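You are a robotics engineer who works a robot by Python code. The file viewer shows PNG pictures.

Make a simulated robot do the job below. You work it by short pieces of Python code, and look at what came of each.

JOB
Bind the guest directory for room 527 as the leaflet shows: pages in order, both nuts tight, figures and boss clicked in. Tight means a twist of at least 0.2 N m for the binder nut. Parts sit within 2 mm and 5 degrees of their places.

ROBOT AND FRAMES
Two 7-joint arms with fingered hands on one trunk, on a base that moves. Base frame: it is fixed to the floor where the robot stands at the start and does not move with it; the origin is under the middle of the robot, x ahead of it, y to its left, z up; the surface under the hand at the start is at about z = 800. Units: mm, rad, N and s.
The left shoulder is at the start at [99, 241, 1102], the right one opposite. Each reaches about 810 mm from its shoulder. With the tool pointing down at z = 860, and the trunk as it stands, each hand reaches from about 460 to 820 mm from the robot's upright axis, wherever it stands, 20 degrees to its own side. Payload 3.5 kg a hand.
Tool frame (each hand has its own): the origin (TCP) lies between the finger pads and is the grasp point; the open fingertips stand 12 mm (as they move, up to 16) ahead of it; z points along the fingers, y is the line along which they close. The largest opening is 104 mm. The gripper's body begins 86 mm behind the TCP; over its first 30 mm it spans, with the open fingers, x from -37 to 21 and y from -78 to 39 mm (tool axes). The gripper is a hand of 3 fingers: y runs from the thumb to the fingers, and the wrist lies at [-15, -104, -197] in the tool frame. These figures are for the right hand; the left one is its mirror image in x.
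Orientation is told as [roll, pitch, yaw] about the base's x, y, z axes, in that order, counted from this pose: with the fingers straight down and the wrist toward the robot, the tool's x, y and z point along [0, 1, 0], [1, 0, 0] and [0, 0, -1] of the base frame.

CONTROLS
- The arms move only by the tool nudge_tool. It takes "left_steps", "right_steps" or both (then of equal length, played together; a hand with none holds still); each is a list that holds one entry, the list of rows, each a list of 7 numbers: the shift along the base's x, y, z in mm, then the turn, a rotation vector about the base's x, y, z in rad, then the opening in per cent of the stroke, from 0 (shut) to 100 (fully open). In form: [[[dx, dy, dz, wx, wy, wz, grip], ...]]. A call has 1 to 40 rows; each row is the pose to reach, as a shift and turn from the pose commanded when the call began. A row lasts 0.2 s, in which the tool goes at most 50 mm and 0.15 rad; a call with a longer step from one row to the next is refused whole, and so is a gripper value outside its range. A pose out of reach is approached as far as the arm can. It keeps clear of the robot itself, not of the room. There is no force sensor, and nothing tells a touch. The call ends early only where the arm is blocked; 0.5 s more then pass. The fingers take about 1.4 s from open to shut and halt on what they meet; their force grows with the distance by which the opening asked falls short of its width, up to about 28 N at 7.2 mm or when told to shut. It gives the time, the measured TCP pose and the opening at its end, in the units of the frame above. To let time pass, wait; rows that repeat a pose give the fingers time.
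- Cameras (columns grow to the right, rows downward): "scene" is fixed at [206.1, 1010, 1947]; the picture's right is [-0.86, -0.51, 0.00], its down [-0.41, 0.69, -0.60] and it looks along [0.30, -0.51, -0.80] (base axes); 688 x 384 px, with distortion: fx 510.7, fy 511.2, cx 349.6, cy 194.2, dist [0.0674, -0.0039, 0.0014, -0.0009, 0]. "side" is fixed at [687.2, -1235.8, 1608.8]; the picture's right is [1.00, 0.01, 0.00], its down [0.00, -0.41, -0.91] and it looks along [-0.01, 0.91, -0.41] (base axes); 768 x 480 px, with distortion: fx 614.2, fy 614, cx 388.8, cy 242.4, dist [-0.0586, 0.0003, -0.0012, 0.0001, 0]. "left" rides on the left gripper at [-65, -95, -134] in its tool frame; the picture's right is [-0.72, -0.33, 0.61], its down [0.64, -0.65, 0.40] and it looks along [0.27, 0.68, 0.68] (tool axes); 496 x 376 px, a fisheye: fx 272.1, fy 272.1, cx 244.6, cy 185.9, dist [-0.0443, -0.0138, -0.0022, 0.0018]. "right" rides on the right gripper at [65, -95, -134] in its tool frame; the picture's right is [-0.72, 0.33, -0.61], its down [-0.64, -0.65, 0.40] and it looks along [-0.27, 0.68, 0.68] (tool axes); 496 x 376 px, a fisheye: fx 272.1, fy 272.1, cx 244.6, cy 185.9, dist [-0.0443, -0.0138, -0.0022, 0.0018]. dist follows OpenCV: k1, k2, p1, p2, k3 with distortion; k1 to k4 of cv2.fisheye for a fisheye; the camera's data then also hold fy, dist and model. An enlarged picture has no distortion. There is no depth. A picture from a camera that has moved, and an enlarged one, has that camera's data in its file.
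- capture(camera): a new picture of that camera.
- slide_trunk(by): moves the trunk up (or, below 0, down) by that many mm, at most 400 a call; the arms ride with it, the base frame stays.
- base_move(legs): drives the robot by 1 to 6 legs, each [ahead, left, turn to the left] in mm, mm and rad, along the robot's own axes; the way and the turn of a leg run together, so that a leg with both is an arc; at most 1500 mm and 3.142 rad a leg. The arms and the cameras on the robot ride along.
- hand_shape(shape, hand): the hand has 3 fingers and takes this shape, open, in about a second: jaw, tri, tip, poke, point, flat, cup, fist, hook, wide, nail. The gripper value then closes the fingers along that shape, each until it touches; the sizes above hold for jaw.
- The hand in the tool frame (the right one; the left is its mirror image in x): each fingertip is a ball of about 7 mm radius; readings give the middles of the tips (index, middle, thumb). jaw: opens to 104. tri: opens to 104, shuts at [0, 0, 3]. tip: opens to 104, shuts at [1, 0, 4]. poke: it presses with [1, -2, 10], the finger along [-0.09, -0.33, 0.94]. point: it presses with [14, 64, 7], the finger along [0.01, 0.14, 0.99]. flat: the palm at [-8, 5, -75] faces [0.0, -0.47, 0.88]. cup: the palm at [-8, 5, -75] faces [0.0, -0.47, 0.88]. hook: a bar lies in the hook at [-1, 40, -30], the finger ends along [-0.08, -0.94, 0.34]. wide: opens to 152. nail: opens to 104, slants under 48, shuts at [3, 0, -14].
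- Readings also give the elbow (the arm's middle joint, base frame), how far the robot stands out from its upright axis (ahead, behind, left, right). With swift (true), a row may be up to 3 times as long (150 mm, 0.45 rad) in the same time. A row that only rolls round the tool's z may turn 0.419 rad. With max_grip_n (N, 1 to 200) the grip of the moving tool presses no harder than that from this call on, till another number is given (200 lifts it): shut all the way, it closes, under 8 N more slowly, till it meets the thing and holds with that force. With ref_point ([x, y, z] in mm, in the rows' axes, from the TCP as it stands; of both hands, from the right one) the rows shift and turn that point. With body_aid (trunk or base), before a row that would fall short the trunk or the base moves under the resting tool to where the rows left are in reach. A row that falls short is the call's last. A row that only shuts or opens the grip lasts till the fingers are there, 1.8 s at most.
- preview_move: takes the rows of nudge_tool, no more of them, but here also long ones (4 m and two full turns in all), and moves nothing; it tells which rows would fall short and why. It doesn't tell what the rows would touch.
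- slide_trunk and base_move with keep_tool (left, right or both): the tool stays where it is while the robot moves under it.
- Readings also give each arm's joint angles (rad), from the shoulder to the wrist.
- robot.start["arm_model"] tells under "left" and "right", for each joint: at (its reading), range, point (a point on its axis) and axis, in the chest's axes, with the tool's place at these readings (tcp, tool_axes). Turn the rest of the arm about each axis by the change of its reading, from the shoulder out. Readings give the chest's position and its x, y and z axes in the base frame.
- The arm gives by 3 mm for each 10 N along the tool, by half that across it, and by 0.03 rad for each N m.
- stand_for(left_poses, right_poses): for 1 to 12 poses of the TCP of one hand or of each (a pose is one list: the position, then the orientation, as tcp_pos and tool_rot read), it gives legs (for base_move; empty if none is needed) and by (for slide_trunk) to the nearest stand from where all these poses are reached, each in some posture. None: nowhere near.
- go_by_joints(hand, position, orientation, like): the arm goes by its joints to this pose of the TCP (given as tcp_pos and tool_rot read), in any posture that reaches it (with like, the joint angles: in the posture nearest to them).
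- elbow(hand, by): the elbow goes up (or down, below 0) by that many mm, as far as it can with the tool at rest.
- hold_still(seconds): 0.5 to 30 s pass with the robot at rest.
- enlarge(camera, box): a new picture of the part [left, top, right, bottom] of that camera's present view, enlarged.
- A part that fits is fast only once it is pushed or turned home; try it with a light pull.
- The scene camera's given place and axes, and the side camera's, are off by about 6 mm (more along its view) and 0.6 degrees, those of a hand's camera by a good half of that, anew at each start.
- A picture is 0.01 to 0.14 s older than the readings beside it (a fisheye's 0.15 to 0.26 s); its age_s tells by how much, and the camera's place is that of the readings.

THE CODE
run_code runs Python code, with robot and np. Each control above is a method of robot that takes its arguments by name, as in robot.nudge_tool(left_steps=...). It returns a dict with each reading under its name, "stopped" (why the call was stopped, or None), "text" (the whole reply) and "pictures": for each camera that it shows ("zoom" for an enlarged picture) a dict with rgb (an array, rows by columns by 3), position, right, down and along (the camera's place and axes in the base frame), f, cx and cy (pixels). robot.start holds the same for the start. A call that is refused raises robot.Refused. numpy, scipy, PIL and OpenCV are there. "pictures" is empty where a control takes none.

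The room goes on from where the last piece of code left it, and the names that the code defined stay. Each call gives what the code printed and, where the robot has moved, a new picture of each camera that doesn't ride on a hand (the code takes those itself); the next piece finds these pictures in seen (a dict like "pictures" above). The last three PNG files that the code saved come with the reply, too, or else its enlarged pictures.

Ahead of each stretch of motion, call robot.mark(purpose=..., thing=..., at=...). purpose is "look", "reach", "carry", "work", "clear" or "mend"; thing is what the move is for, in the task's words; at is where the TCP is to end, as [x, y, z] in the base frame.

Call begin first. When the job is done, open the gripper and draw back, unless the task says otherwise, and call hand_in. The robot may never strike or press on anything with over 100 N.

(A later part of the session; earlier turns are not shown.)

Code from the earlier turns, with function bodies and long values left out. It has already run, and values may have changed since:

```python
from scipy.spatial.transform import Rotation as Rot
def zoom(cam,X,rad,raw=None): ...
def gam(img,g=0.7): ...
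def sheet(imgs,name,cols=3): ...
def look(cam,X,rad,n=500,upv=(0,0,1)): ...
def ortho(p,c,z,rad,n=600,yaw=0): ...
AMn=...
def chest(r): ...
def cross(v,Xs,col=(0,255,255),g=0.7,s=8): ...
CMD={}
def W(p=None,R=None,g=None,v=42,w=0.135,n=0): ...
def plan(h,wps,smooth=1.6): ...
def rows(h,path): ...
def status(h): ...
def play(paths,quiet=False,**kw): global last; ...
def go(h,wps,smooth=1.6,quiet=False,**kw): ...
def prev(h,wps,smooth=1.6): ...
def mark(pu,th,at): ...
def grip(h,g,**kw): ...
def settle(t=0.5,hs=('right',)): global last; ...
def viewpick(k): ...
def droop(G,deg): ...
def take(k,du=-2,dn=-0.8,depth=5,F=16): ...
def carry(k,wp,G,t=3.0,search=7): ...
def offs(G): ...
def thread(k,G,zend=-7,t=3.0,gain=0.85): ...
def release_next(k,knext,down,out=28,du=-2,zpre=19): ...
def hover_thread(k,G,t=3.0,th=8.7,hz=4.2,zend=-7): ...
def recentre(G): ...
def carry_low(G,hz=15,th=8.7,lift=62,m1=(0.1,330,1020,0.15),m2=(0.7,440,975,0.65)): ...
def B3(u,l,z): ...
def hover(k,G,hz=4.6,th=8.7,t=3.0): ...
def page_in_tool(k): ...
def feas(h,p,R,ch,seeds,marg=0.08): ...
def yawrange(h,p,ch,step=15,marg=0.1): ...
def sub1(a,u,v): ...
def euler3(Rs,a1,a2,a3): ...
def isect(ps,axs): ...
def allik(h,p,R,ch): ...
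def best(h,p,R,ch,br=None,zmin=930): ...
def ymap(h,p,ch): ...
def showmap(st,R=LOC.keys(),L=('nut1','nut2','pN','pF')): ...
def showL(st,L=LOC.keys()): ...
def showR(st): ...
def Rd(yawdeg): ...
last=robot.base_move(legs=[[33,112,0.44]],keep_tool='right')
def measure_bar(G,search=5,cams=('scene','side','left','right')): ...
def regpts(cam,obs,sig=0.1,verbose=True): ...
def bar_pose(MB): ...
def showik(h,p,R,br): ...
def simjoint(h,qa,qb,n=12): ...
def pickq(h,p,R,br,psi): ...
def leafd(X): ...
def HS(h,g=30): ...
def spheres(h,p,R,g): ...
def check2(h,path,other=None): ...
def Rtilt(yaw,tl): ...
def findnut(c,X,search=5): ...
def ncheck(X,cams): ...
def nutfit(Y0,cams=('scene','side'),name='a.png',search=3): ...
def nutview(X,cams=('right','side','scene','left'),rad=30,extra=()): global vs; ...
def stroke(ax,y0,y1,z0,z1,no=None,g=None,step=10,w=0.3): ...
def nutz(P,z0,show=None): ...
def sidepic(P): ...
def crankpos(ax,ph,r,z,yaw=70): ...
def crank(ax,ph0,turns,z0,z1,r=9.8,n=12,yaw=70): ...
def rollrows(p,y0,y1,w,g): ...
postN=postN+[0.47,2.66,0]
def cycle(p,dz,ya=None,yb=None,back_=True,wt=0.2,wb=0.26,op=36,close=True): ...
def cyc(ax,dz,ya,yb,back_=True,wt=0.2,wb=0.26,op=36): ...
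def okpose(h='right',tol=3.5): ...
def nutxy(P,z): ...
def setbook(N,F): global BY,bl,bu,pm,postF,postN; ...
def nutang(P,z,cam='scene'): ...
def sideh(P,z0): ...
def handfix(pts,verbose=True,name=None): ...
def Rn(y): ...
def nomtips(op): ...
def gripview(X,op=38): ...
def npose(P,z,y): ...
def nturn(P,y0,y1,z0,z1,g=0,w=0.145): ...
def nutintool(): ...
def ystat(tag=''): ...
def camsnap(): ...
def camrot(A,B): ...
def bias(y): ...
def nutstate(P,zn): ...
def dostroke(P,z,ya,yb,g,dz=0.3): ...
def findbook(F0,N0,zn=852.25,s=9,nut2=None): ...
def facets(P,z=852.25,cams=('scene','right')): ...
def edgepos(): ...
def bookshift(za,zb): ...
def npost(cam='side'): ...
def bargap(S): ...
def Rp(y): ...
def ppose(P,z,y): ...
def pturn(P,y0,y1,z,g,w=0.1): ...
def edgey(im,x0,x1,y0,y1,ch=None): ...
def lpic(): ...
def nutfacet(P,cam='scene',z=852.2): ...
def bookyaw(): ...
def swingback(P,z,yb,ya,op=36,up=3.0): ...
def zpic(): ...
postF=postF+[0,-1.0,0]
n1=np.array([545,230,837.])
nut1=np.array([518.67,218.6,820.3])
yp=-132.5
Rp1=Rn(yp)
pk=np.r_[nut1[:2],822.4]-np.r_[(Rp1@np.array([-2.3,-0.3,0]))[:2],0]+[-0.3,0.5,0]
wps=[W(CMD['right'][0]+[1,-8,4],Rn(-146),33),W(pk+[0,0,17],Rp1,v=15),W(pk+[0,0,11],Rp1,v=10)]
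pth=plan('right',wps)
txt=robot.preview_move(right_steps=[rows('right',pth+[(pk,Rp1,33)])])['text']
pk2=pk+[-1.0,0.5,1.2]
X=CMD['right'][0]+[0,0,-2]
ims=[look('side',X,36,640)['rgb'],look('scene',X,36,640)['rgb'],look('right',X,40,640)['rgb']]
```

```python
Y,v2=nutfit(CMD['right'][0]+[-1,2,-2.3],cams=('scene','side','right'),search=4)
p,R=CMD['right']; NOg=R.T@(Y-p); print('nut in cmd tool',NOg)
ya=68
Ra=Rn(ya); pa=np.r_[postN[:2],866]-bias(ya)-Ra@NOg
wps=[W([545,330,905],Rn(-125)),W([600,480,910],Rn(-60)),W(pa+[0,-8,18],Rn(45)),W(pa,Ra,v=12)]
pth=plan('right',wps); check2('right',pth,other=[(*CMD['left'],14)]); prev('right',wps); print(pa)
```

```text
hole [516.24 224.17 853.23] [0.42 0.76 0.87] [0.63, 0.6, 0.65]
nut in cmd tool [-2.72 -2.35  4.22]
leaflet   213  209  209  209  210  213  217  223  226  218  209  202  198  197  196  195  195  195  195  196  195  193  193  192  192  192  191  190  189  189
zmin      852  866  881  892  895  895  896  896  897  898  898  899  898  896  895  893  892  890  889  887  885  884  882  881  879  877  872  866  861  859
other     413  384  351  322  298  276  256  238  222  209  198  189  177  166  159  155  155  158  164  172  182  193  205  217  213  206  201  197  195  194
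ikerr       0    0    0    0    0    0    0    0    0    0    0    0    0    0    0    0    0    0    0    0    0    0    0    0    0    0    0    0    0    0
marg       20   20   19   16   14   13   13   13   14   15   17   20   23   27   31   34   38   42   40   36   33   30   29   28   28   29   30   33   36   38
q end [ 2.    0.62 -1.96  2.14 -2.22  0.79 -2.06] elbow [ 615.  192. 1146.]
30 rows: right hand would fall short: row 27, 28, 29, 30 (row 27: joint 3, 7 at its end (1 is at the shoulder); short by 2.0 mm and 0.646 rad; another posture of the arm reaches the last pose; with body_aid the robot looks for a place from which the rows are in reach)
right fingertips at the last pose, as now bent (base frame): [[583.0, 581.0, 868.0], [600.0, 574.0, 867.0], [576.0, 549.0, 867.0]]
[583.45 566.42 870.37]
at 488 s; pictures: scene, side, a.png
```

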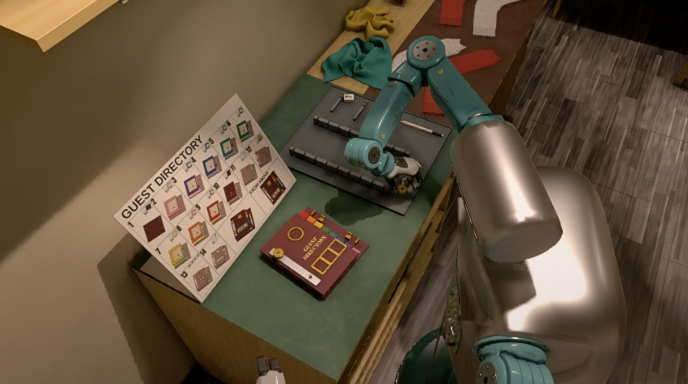

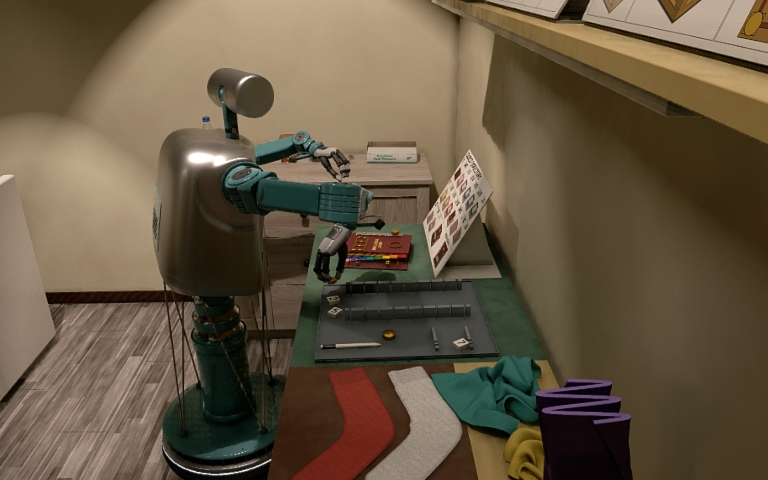

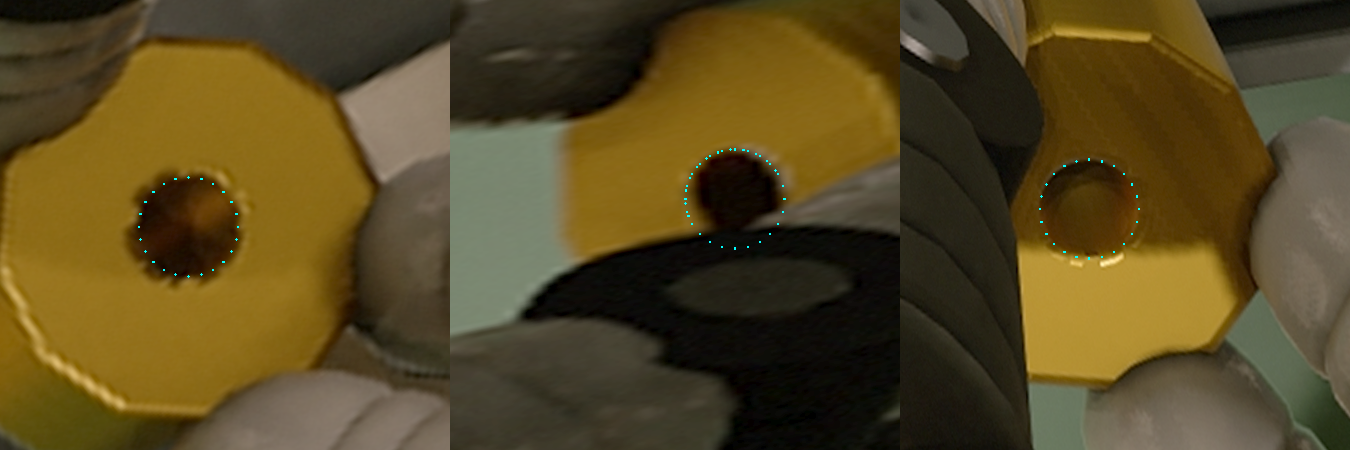

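```python
print(AMn['right']['rng'].T)
for ya in (20,30,40,50,60):
    Ra=Rn(ya); pa=np.r_[postN[:2],866]-bias(ya)-Ra@NOg
    wps=[W([545,330,905],Rn(-125)),W([600,480,910],Rn(-60)),W(pa+[0,-8,18],Rn(ya-20)),W(pa,Ra,v=12)]
    rw=rows('right',plan('right',wps)); print(ya,len(rw),robot.preview_move(right_steps=[rw])['text'].split('\n')[0][:200])
ch=chest(last)
for ya in (30,50,70,90):
    Ra=Rn(ya); pa=np.r_[postN[:2],856]
    q,mg,el,ps=allik('right',pa,Ra,ch); ok=(np.sign(q[:,5])==1)&(q[:,2]<0.5)&(np.abs(ps)<85)
    print('yaw',ya)
    for i in np.where(ok)[0][::3]: 
        if el[i,2]>1000: print('   ',q[i].round(2),'mg %.2f'%mg[i],el[i].round(),int(ps[i]))
```

```text
[[-1.15 -0.4  -2.57  0.03 -2.86 -2.01 -3.  ]
 [ 2.97  2.57  2.57  2.51  2.86  2.01  3.  ]]
20 24 every row is in reach
30 25 every row is in reach
40 26 every row is in reach
50 28 right hand would fall short: row 27, 28 (row 27: joint 3, 7 at its end (1 is at the shoulder); short by 2.0 mm and 0.733 rad; another posture of the arm reaches the last pose; with body_aid the robot 
60 29 right hand would fall short: row 27, 28, 29 (row 27: joint 3, 7 at its end (1 is at the shoulder); short by 3.0 mm and 0.646 rad; another posture of the arm reaches the last pose; with body_aid the ro
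yaw 30
    [-0.47  3.42  0.47  2.16 -2.4   0.56 -0.38] mg -0.85 [ 460.  397. 1307.] 84
    [ 1.69  0.47 -1.67  2.16 -2.45  1.54 -1.49] mg 0.35 [ 618.  243. 1070.] 0
    [ 1.97  0.4  -1.96  2.16 -2.34  1.35 -1.28] mg 0.35 [ 615.  260. 1144.] 18
    [ 2.22  0.27 -2.21  2.16 -2.28  1.14 -1.08] mg 0.35 [ 593.  289. 1210.] 36
    [ 2.42  0.09 -2.41  2.16 -2.26  0.92 -0.86] mg 0.15 [ 553.  326. 1263.] 54
    [ 2.58 -0.12 -2.57  2.16 -2.31  0.7  -0.61] mg -0.01 [ 501.  368. 1296.] 72
yaw 50
    [-0.56  3.17  0.47  2.18 -2.77  0.53 -0.59] mg -0.61 [ 517.  342. 1297.] 72
    [ 1.46  0.6  -1.43  2.18 -2.46  1.36 -2.  ] mg 0.34 [ 607.  198. 1021.] -12
    [ 1.79  0.59 -1.77  2.18 -2.4   1.18 -1.78] mg 0.34 [ 619.  206. 1095.] 6
    [ 2.08  0.49 -2.09  2.18 -2.39  0.98 -1.54] mg 0.34 [ 613.  228. 1167.] 24
    [ 2.31  0.33 -2.35  2.18 -2.44  0.79 -1.26] mg 0.22 [ 589.  264. 1230.] 42
    [ 2.49  0.12 -2.55  2.18 -2.58  0.62 -0.9 ] mg 0.01 [ 550.  309. 1277.] 59
    [ 2.62 -0.11 -2.72  2.18 -2.89  0.5  -0.4 ] mg -0.15 [ 499.  359. 1304.] 78
yaw 70
    [-0.62  3.02  0.45  2.11  3.09  0.32 -0.63] mg -0.45 [ 546.  303. 1285.] 66
    [-0.52  3.26  0.28  2.11  2.53  0.42  0.11] mg -0.70 [ 500.  358. 1304.] 84
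    [ 1.67  0.69 -1.64  2.11 -2.23  0.95 -2.32] mg 0.40 [ 614.  174. 1071.] 0
    [ 2.    0.63 -2.01  2.11 -2.25  0.73 -2.09] mg 0.40 [ 615.  191. 1143.] 18
    [ 2.25  0.48 -2.32  2.11 -2.38  0.52 -1.76] mg 0.25 [ 601.  224. 1208.] 36
    [ 2.44  0.28 -2.56  2.11 -2.75  0.36 -1.2 ] mg 0.01 [ 572.  268. 1260.] 54
    [ 2.56  0.05 -2.75  2.11  2.87  0.34 -0.35] mg -0.18 [ 532.  321. 1293.] 72
yaw 90
    [-0.68  2.9   0.48  1.99  1.75  0.11  0.31] mg -0.33 [ 568.  276. 1265.] 59
    [-0.59  3.14  0.28  1.99  1.72  0.38  0.5 ] mg -0.57 [ 530.  330. 1290.] 78
    [ 1.56  0.72 -1.48  1.99 -1.87  0.87 -2.98] mg 0.02 [ 609.  166. 1048.] -6
    [ 1.89  0.69 -1.88  1.99 -1.78  0.61 -2.88] mg 0.12 [ 616.  176. 1118.] 12
    [ 2.17  0.57 -2.23  1.99 -1.72  0.34 -2.77] mg 0.23 [ 608.  202. 1183.] 29
    [ 2.36  0.39 -2.51  1.99 -1.81  0.07 -2.52] mg 0.06 [ 588.  243. 1237.] 48
    [ 2.49  0.17 -2.73  1.99  1.71  0.2   0.41] mg -0.17 [ 556.  293. 1276.] 66
    [ 2.57 -0.08 -2.92  1.99  1.74  0.47  0.53] mg -0.36 [ 516.  349. 1294.] 84
at 488 s; pictures: scene, side
```

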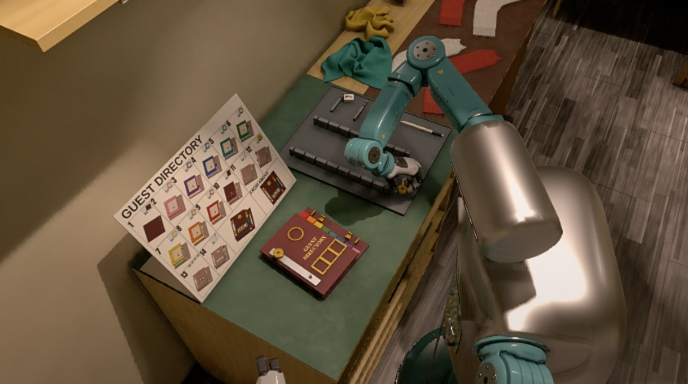

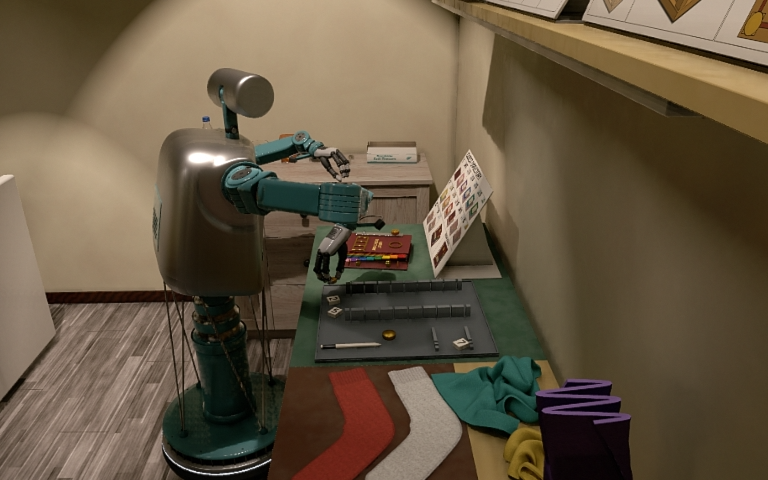

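```python
ya=32
Ra=Rn(ya); pa=np.r_[postN[:2],866]-bias(ya)-Ra@NOg
wps=[W([545,330,900],Rn(-122)),W([592,480,900],Rn(-55)),W(pa+[0,-8,14],Rn(ya-18)),W(pa,Ra,v=12)]
pth=plan('right',wps); txt=robot.preview_move(right_steps=[rows('right',pth)])['text']; print(txt)
if 'every row is in reach' in txt:
    mark('carry','binder nut',pa-[0,0,9])
    go('right',wps)
    Y,v2=nutfit(np.r_[postN[:2],866],cams=('scene','side'),search=4)
    nutview(np.r_[postN[:2],849.1],rad=30,extra=[np.r_[postN[:2],866]])
```

```text
every row is in reach
right fingertips at the last pose, as now bent (base frame): [[595.0, 579.0, 868.0], [604.0, 564.0, 867.0], [569.0, 557.0, 867.0]]
right t=492.9 tcp [586.7 566.2 870.5] err [ 1.16 -1.02  0.13] rot err mrad [-1.81  1.01  2.43] w 16.3 
   q [ 2.19  0.33 -2.13  2.17 -2.26  1.17 -1.19] elbow [598.7, 273.3, 1205.6] tips [[5.9, 14.4, 3.5], [-10.9, 15.2, 5.2], [-0.1, -19.2, 3.2]] stopped None
hole [587.75 564.69 865.83] [0.02 0.02] [0.66, 0.73]
at 493 s; pictures: scene, side, a.png, b.png
```

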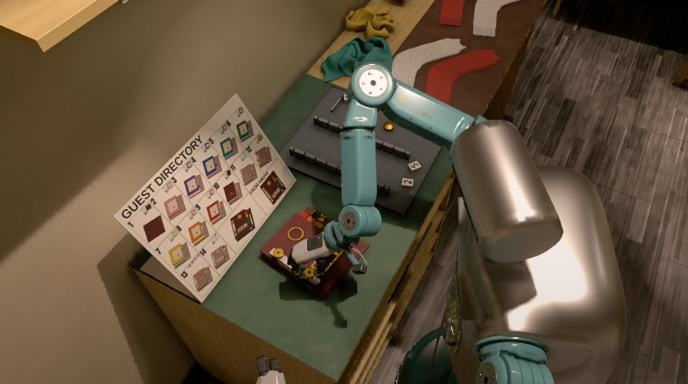

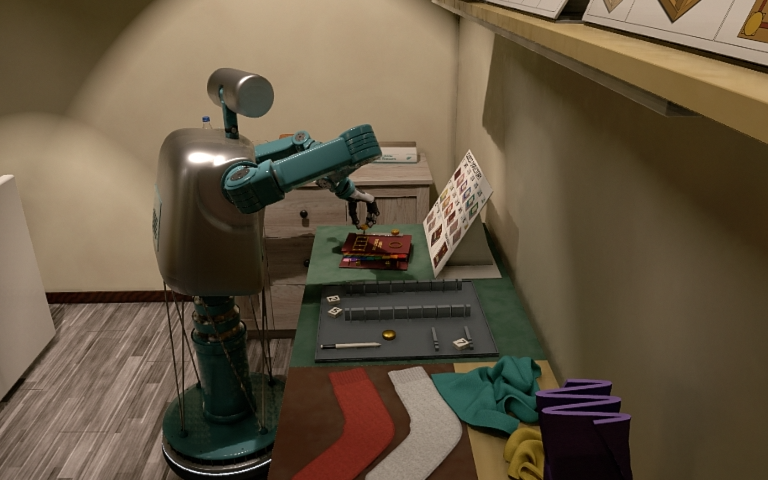

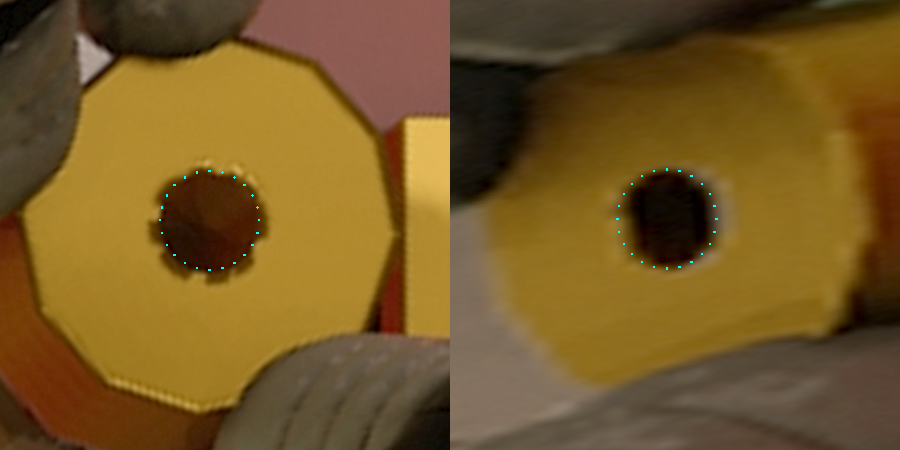

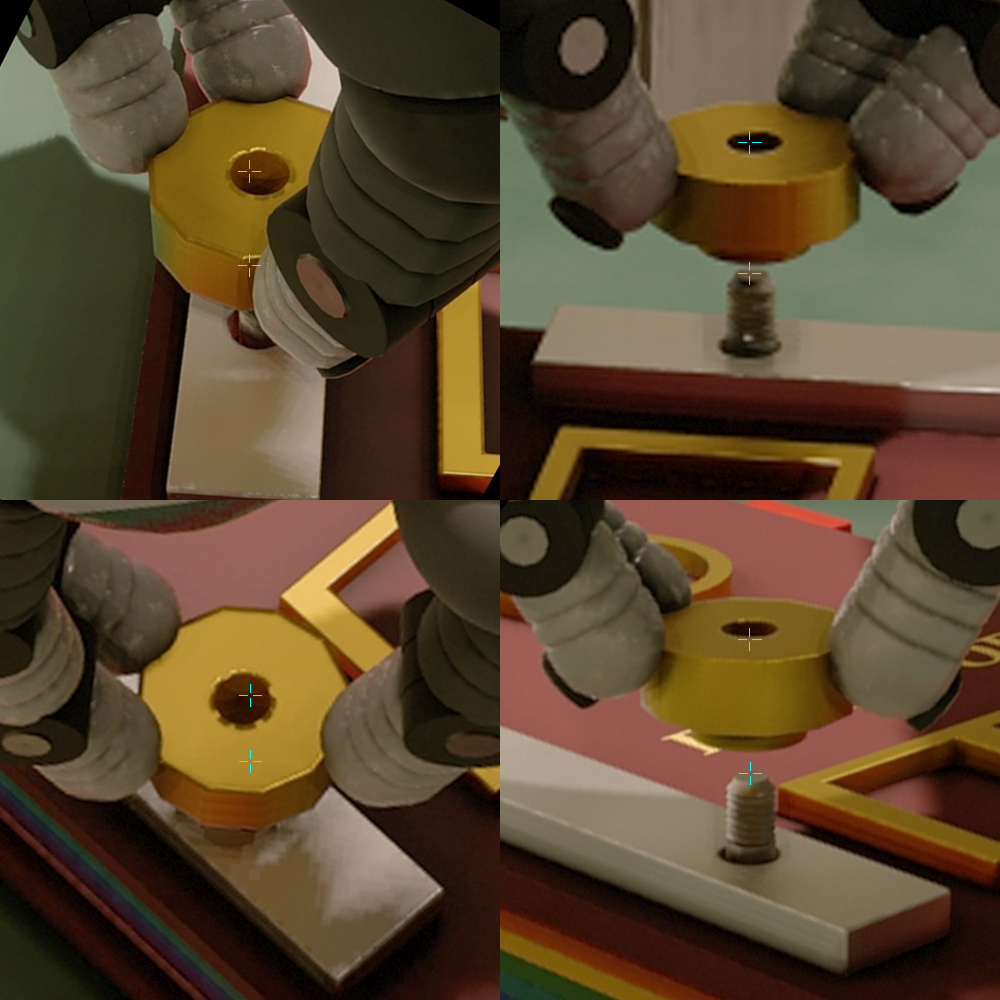

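```python
p0=CMD['right'][0].copy(); d=np.array([-0.35,-0.85,0])
mark('carry','binder nut',p0+d+[0,0,-10.3])
go('right',[W(p0+d+[0,0,-3],v=3),W(p0+d+[0,0,-10.3],v=3)],smooth=1.0)
Y,v2=nutfit(np.r_[postN[:2],856.3],cams=('scene','side'),search=4)
nutview(np.r_[postN[:2],849.1],rad=30,extra=[np.r_[postN[:2],856.3]])
```

```text
right t=494.3 tcp [584.5 565.6 861.2] err [-0.69 -0.77  1.13] rot err mrad [ 1.26  1.75 -1.37] w 16.1 
   q [ 2.16  0.32 -2.14  2.17 -2.29  1.18 -1.17] elbow [599.1, 278.7, 1196.4] tips [[5.9, 14.4, 3.5], [-10.9, 15.2, 5.2], [-0.1, -19.2, 3.2]] stopped None
hole [587.53 563.68 856.57] [0.06 0.06] [0.69, 0.72]
at 494 s; pictures: scene, side, a.png, b.png
```

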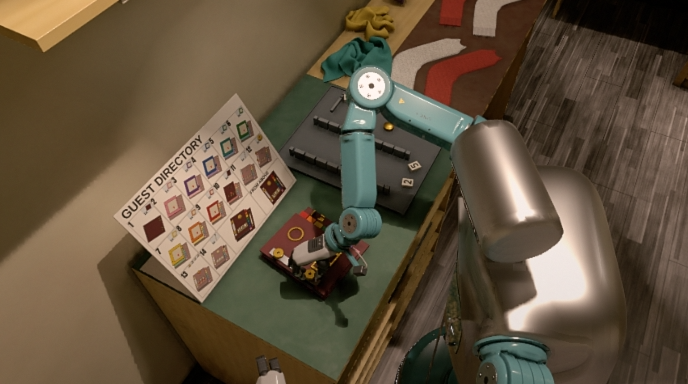

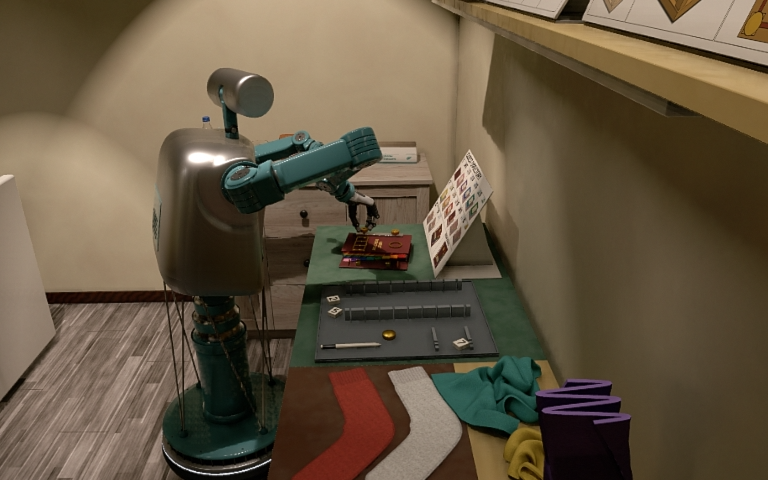

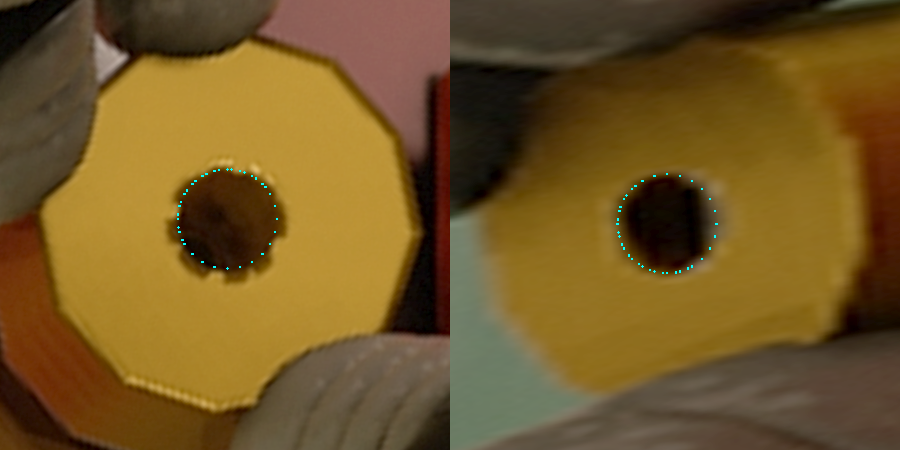

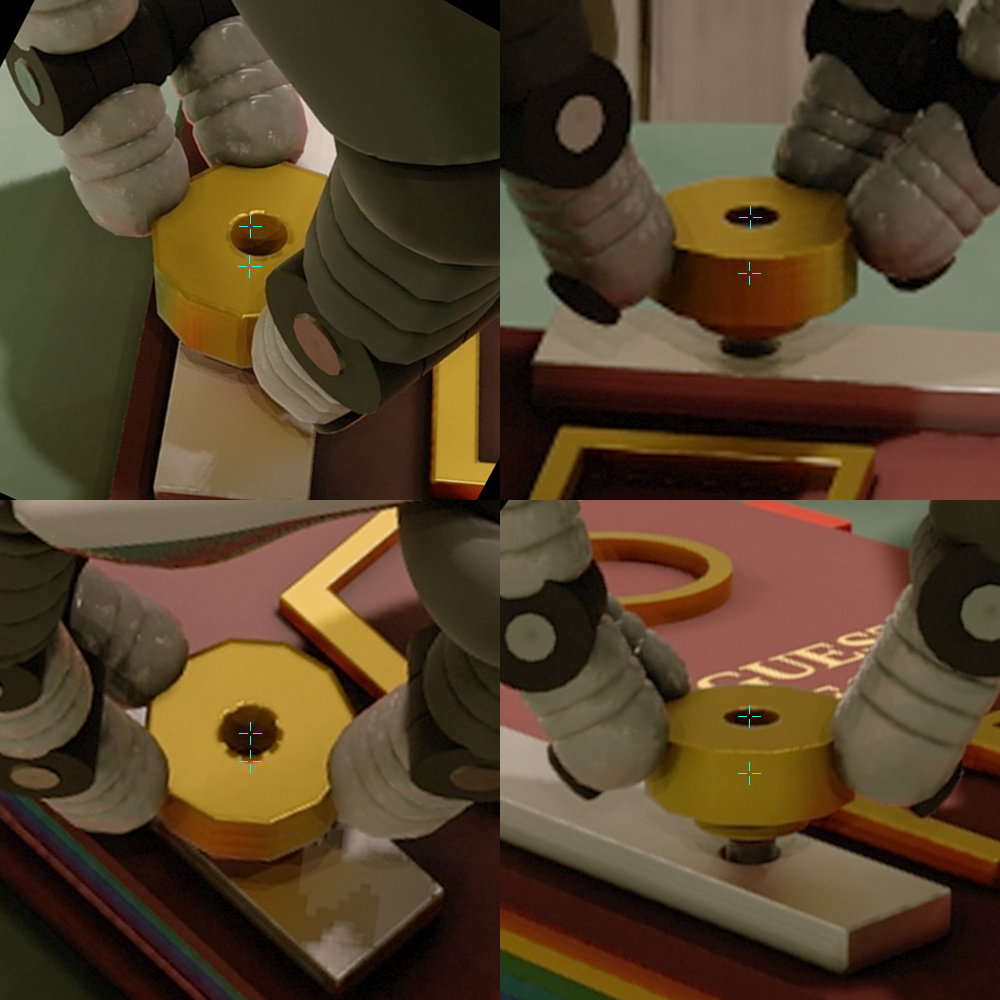

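```python
P=np.array([587.4,563.7])
print(CMD['right'][0],npose(P,860,32)[0])
def pv(pth):
    rw=rows('right',pth); return robot.preview_move(right_steps=[rw[:40]])['text'].split('\n')[0][:260]
def bias(y): return np.array([np.interp(y,[-180,-132,-67,-47,-10,72],[0.7,0.8,0.6,0.8,1.8,2.0]),np.interp(y,[-180,-132,-67,5,72],[-0.7,-0.6,-0.2,-0.3,0.0]),0])
for yb in (-150,-180,-210,-240):
    pth=nturn(P,32,yb,859.5,858.3,0); print(yb,len(pth),pv(pth))
check2('right',nturn(P,32,-210,859.5,858.3,0)[::2],other=[(*CMD['left'],14)])
# coarse rows there and back
pth=nturn(P,32,-180,859.5,858.3,0,w=0.3)+nturn(P,-180,40,859.5,858.3,0,w=0.3); print(len(pth),pv(pth))
```

```text
[585.19 566.37 860.07] [584.55 565.97 860.  ]
-150 23 right hand would fall short: row 23 (row 23: joint 7 at its end (1 is at the shoulder); short by 1.0 mm and 2.025 rad; another posture of the arm reaches the last pose; with body_aid the robot looks for a place from which the rows are in reach)
-180 27 right hand would fall short: row 23, 24, 25, 26, 27 (row 23: joint 7 at its end (1 is at the shoulder); short by 0.0 mm and 2.025 rad; another posture of the arm reaches the last pose; with body_aid the robot looks for a place from which the rows are in reach)
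-210 30 right hand would fall short: row 23, 24, 25, 26, 27, 28, 29, 30 (row 23: joint 7 at its end (1 is at the shoulder); short by 0.0 mm and 1.937 rad; another posture of the arm reaches the last pose; with body_aid the robot looks for a place from which the rows a
-240 34 right hand would fall short: row 23, 24, 25, 26, 27, 28, 29, 30, 31, 32, 33, 34 (row 23: joint 7 at its end (1 is at the shoulder); short by 2.0 mm and 1.972 rad; another posture of the arm reaches the last pose; with body_aid the robot looks for a place from 
leaflet   179  180  183  181  181  184  188  185  160  143  135  136  147  145  152
zmin      848  848  848  848  848  848  848  848  848  848  848  848  847  847  847
other     191  153  117   89   79   91   80   86  105  132  162  184  198  199  196
ikerr       0    0    0    0    0    0    0    0    0    0    0    0    0    0    0
marg       36   45   38   28   20   15   10    6    3    3    8   19   35   55   71
q end [ 1.85  0.39 -1.86  1.35 -0.71  1.23  1.59] elbow [ 617.  266. 1112.]
28 right hand would fall short: row 12, 13, 14, 15, 16, 17 (row 12: joint 7 at its end (1 is at the shoulder); short by 0.0 mm and 1.955 rad; another posture of the arm reaches the last pose; with body_aid the robot looks for a place from which the rows are in re
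at 494 s; pictures: scene, side
```

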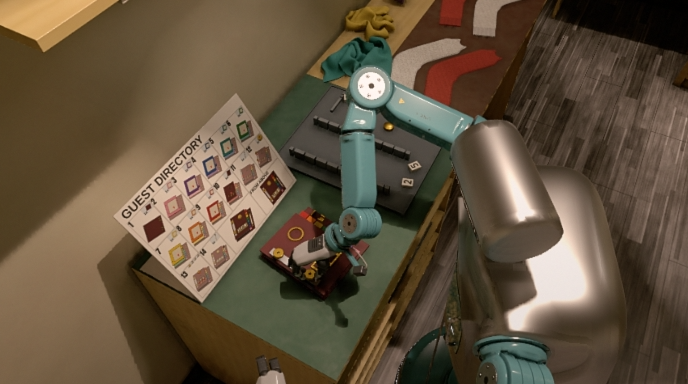

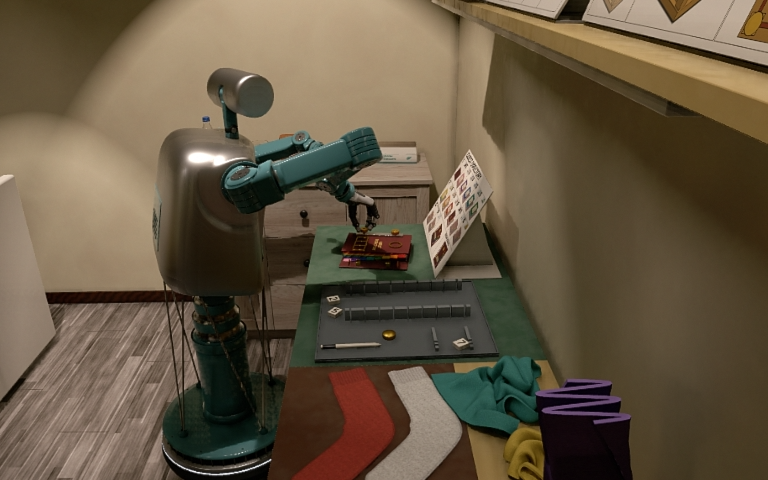

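```python
def rows(h,path):
    p,R=CMD[h]; out=[]; pr=np.zeros(3)
    for P_,Q,g in path:
        r=Rot.from_matrix(Q@R.T).as_rotvec(); n=np.linalg.norm(r)
        if n>1e-6:
            r2=r*(1-2*np.pi/n)
            if np.linalg.norm(r2-pr)<np.linalg.norm(r-pr): r=r2
        pr=r; out.append([*map(float,P_-p),*map(float,r),float(np.clip(g,0,100))])
    return out
for yb in (-180,-210,-240,-270):
    pth=nturn(P,32,yb,859.5,858.3,0); print(yb,len(pth),pv(pth))
for yb,y2 in ((-210,60),(-240,75),(-240,90)):
    pth=nturn(P,32,yb,859.5,858.3,0,w=0.3)+nturn(P,yb,y2,859.5,858.3,0,w=0.3); print(yb,y2,len(pth),pv(pth))
pth=nturn(P,32,-300,859.5,858.3,0,w=0.25)
check2('right',pth,other=[(*CMD['left'],14)])
```

```text
-180 27 every row is in reach
-210 30 every row is in reach
-240 34 every row is in reach
-270 38 every row is in reach
-210 60 32 every row is in reach
-240 75 37 every row is in reach
-240 90 37 every row is in reach
leaflet   179  181  183  181  181  182  185  189  181  161  145  137  135  140  146  146  152  164  181  197  194  189  184  182
zmin      848  848  848  848  848  848  848  848  848  848  848  848  848  848  848  848  848  848  847  847  847  847  847  847
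other     183  150  119   93   80   83   85   80   87  105  128  154  175  194  198  199  196  195  196  199  197  196  197  198
ikerr       0    0    0    0    0    0    0    0    0    0    0    0    0    0    0    0    0    0    0    0    0   88   87   28
marg       38   46   40   30   23   18   14   10    6    4    3    6   14   25   40   58   71   69   63   50   11    0    0    0
q end [ 2.51  0.14 -2.57  2.16  0.37 -0.47  2.25] elbow [ 549.  302. 1282.]
at 494 s; pictures: scene, side
```

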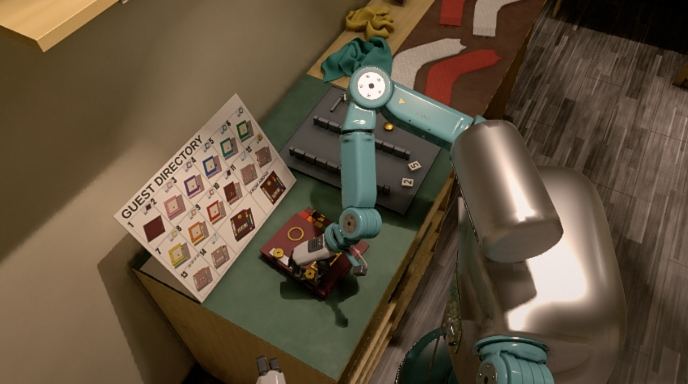

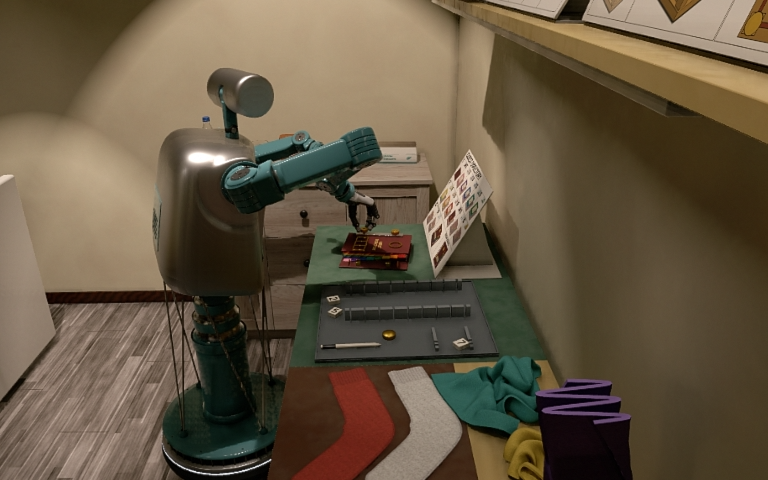

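```python
a0=nutang(P,856.5)[0]
pth=nturn(P,32,-225,859.3,858.0,0)
mark('work','binder nut',pth[-1][0])
play({'right':pth})
sh=[]
Y,v2=nutfit(np.r_[P,855.8],cams=('scene','side'),search=5)
nutview(np.r_[P,849.1],rad=30,extra=[np.r_[P,855.8]])
print(a0,nutang(Y,Y[2])[0])
Fm,sc=nutxy(postF,852.25); print(Fm,sc)
```

```text
right t=501.1 tcp [583.  561.  859.1] err [-1.72 -2.13  1.1 ] rot err mrad [-1.28 -1.29  6.81] w 16.0 
   q [ 1.81  0.54 -1.77  1.57 -0.9   1.    1.98] elbow [618.1, 221.1, 1100.7] tips [[5.9, 14.4, 3.5], [-11.3, 13.8, 3.9], [1.2, -19.0, 3.3]] stopped None
hole [589.1  559.68 858.01] [1.47 1.47] [0.52, 0.66]
5.1 18.7
[687.27 553.69 852.25] 0.7676556423503624
at 501 s; pictures: scene, side, a.png, b.png
```

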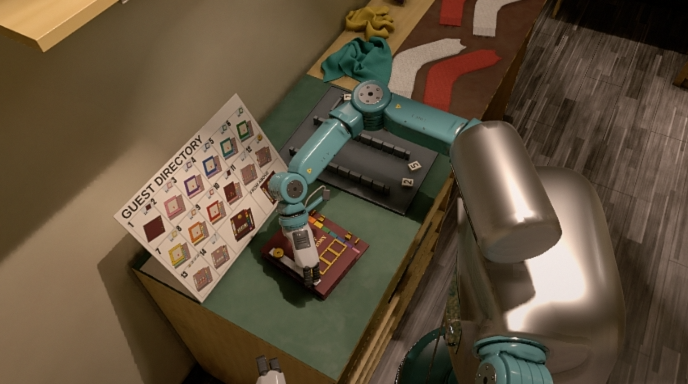

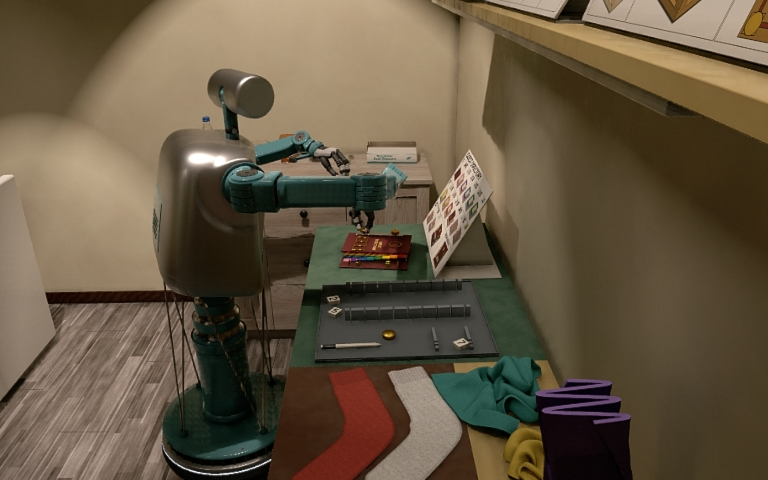

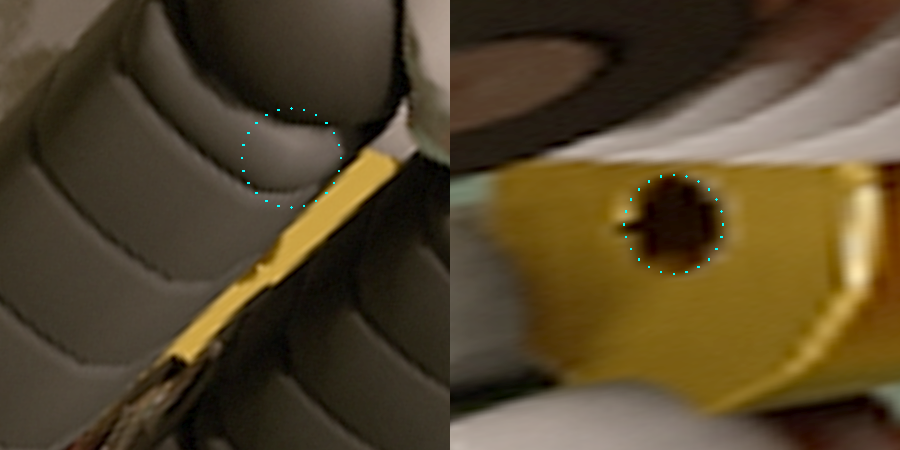

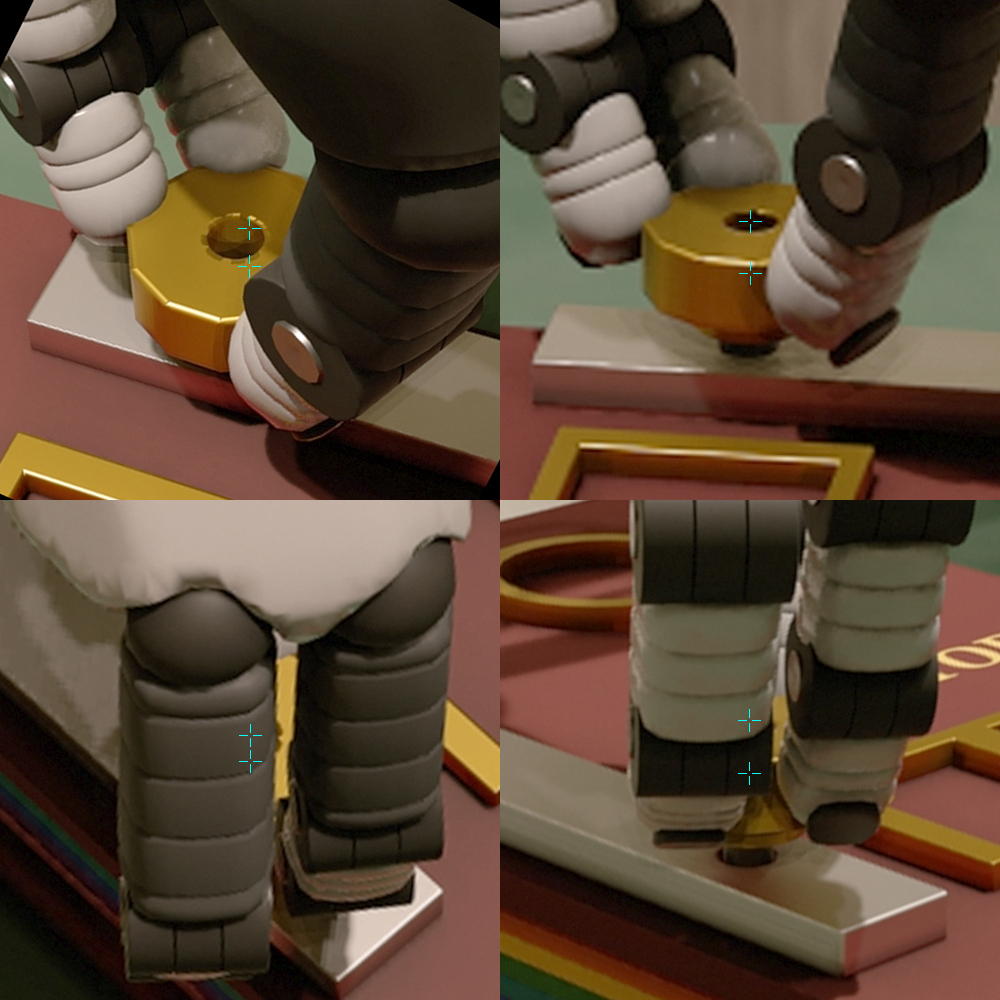

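```python
zt=855.85; YA,YB=68,-225
pth=nturn(P,YB,YA,zt+3,zt+3,36); t_=pv(pth); print(t_)
if 'every' in t_:
    mark('work','binder nut',npose(P,zt,YB)[0])
    swingback(P,zt+0.6,YB,YA,op=36,up=2.0); ystat('back'); status('right')
    X,sc,a,h,S=nutstate(P,zt)
    gripview(X,36)
```

```text
every row is in reach
back t 510.4 err [ 1.1 -1.1  0.8] yawerr 1.9 w 37.2 [[6.2, 26.2, 4.0], [-11.0, 26.8, 4.3], [0.2, -26.1, 3.1]]
right t=510.4 tcp [584.6 563.9 857.3] err [ 1.14 -1.14  0.85] rot err mrad [ 0.54 -4.52  1.89] w 37.2 
   q [ 2.15  0.55 -2.19  2.14 -2.33  0.65 -1.85] elbow [610.0, 211.9, 1180.1] tips [[6.2, 26.2, 4.0], [-11.0, 26.8, 4.3], [0.2, -26.1, 3.1]] stopped None
   nut t 510.4 [587.6 563.7] score 0.70 facet 20.6 h 856.75
at 510 s; pictures: scene, side, b.png
```

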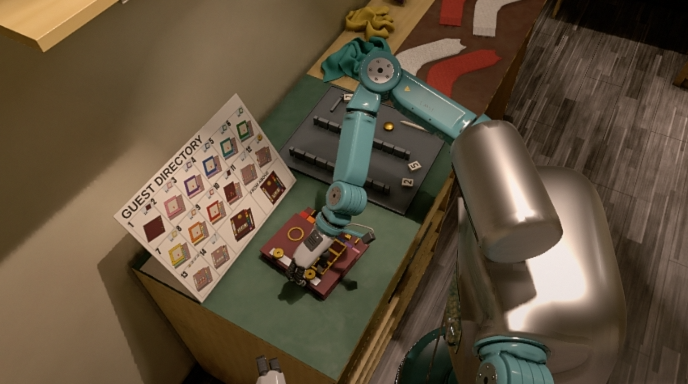

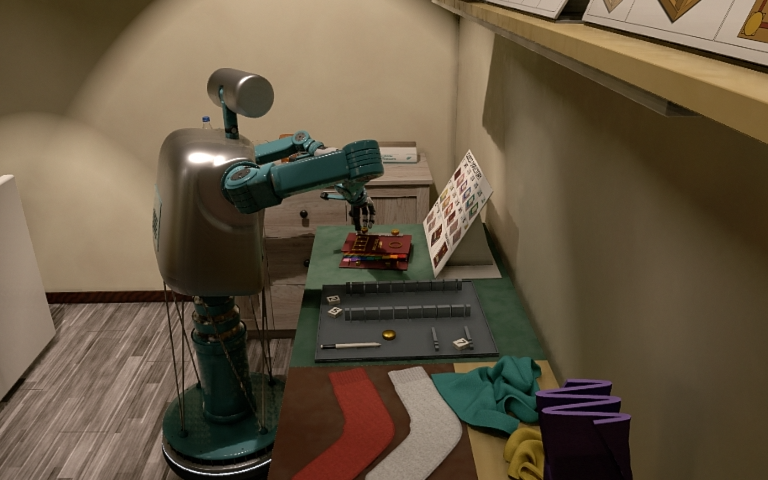

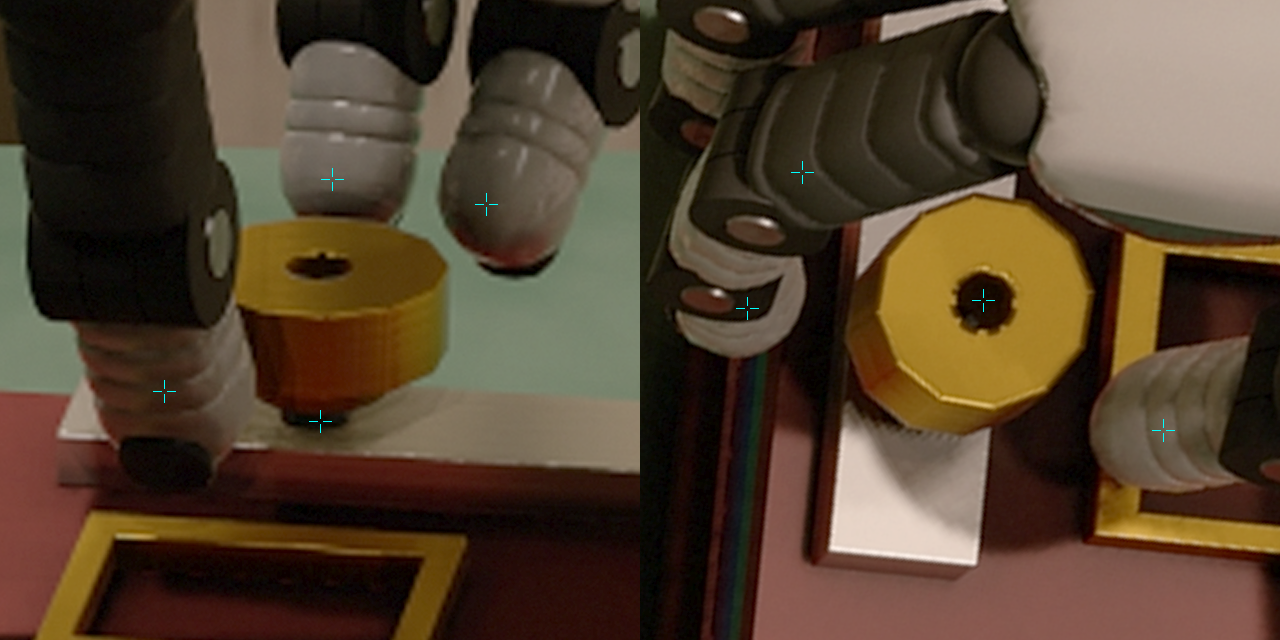

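```python
print(nutz(P,zt))
def cycle(zt,YA=68,YB=-225,back_=True,g=0):
    mark('work','binder nut',npose(P,zt,YB)[0])
    d=(YA-YB)/360
    dostroke(P,zt+0.5,YA,YB,g,dz=d)
    X=nutz(P,zt-d); print('  nut top',X.round(2),'expected %.2f'%(zt-d))
    ok=abs(X[2]-(zt-d))<0.5 and abs(X[0]-P[0])<1.5 and okpose(tol=4.5) and last['right_grip_width']>9
    if ok and back_:
        swingback(P,max(zt-d+0.5,852.6),YB,YA,op=36,up=2.0 if zt-d>854 else 3.0); ystat('back')
        X2,sc=nutxy(P,zt-d); print('  at',X2.round(2),'%.2f'%sc,'facet',nutang(X2,zt-d)[0],'z',nutz(X2,zt-d).round(2))
    return ok,zt-d
ok,zt=cycle(855.85); print(ok,zt)
gripview(np.r_[P,zt],36)
```

```text
[587.47 563.7  855.99]
stroke t 519.4 err [-0.9 -2.   1. ] yawerr 3.0 w 19.0 [[5.8, 13.9, 2.8], [-11.1, 16.0, 3.1], [0.3, -17.8, 2.9]]
  nut top [587.42 563.7  855.16] expected 855.04
back t 528.8 err [ 0.4 -0.6  0.5] yawerr 5.0 w 35.6 [[5.8, 24.8, 3.8], [-11.0, 25.3, 3.8], [0.2, -27.7, 3.8]]
  at [587.54 563.87 855.04] 0.70 facet 10.9 z [587.46 563.87 855.09]
True 855.0361111111112
at 529 s; pictures: scene, side, b.png
```

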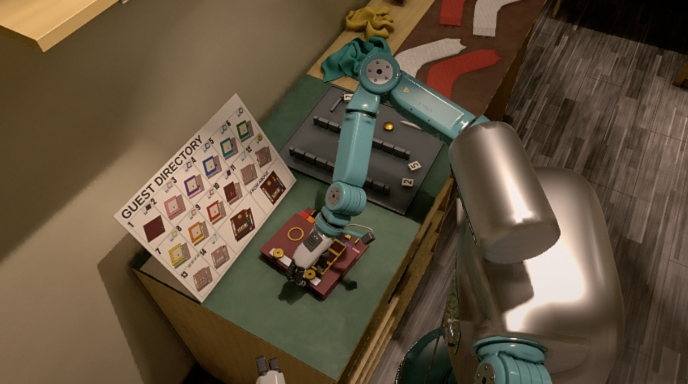

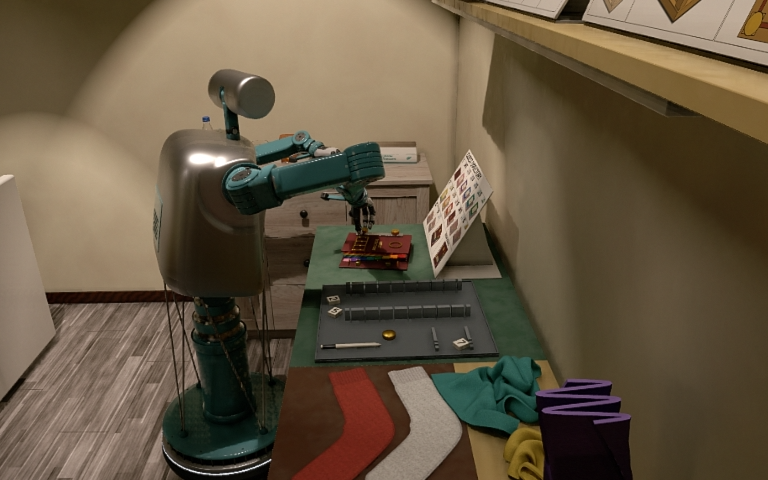

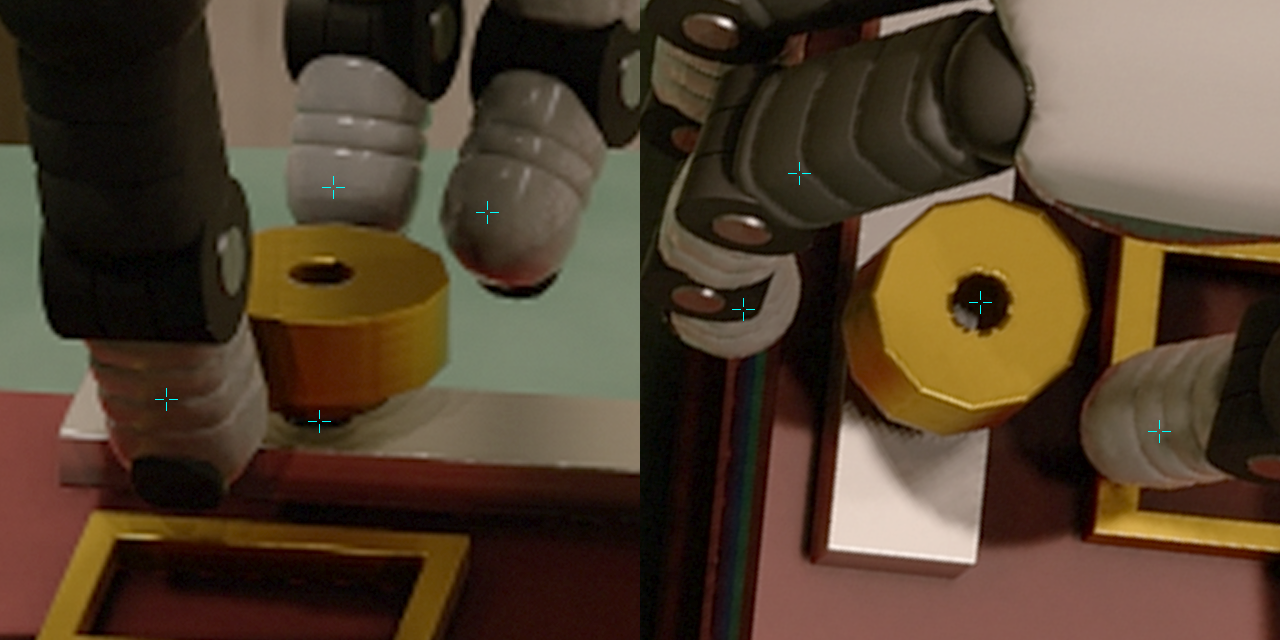

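```python
zt=855.09
ok,zt=cycle(zt); print(ok,zt)
if ok: ok,zt=cycle(zt+0.03); print(ok,zt)
gripview(np.r_[P,zt],36)
```

```text
stroke t 537.8 err [-1.2 -1.5  1.1] yawerr 2.1 w 15.6 [[6.9, 13.4, 3.6], [-11.4, 15.1, 3.9], [0.3, -18.7, 3.5]]
  nut top [587.45 563.7  854.34] expected 854.28
back t 547.2 err [ 0.  -0.7  0.8] yawerr 3.9 w 37.9 [[5.7, 25.4, 4.3], [-10.7, 24.4, 4.2], [0.3, -26.9, 3.6]]
  at [587.55 563.87 854.28] 0.71 facet 7.4 z [587.45 563.87 854.33]
True 854.2761111111112
stroke t 556.5 err [-0.4 -0.7  2.2] yawerr 5.2 w 18.2 [[5.5, 13.7, 4.5], [-11.5, 14.6, 4.4], [-0.9, -18.8, 3.4]]
  nut top [587.45 563.7  853.61] expected 853.49
back t 566.1 err [ 0.3 -1.8  0.5] yawerr 1.9 w 37.7 [[6.2, 26.0, 3.8], [-10.9, 25.9, 4.3], [0.6, -26.9, 3.3]]
  at [587.47 563.88 853.49] 0.72 facet 6.5 z [587.47 563.88 853.53]
True 853.4922222222223
at 566 s; pictures: scene, side, b.png
```

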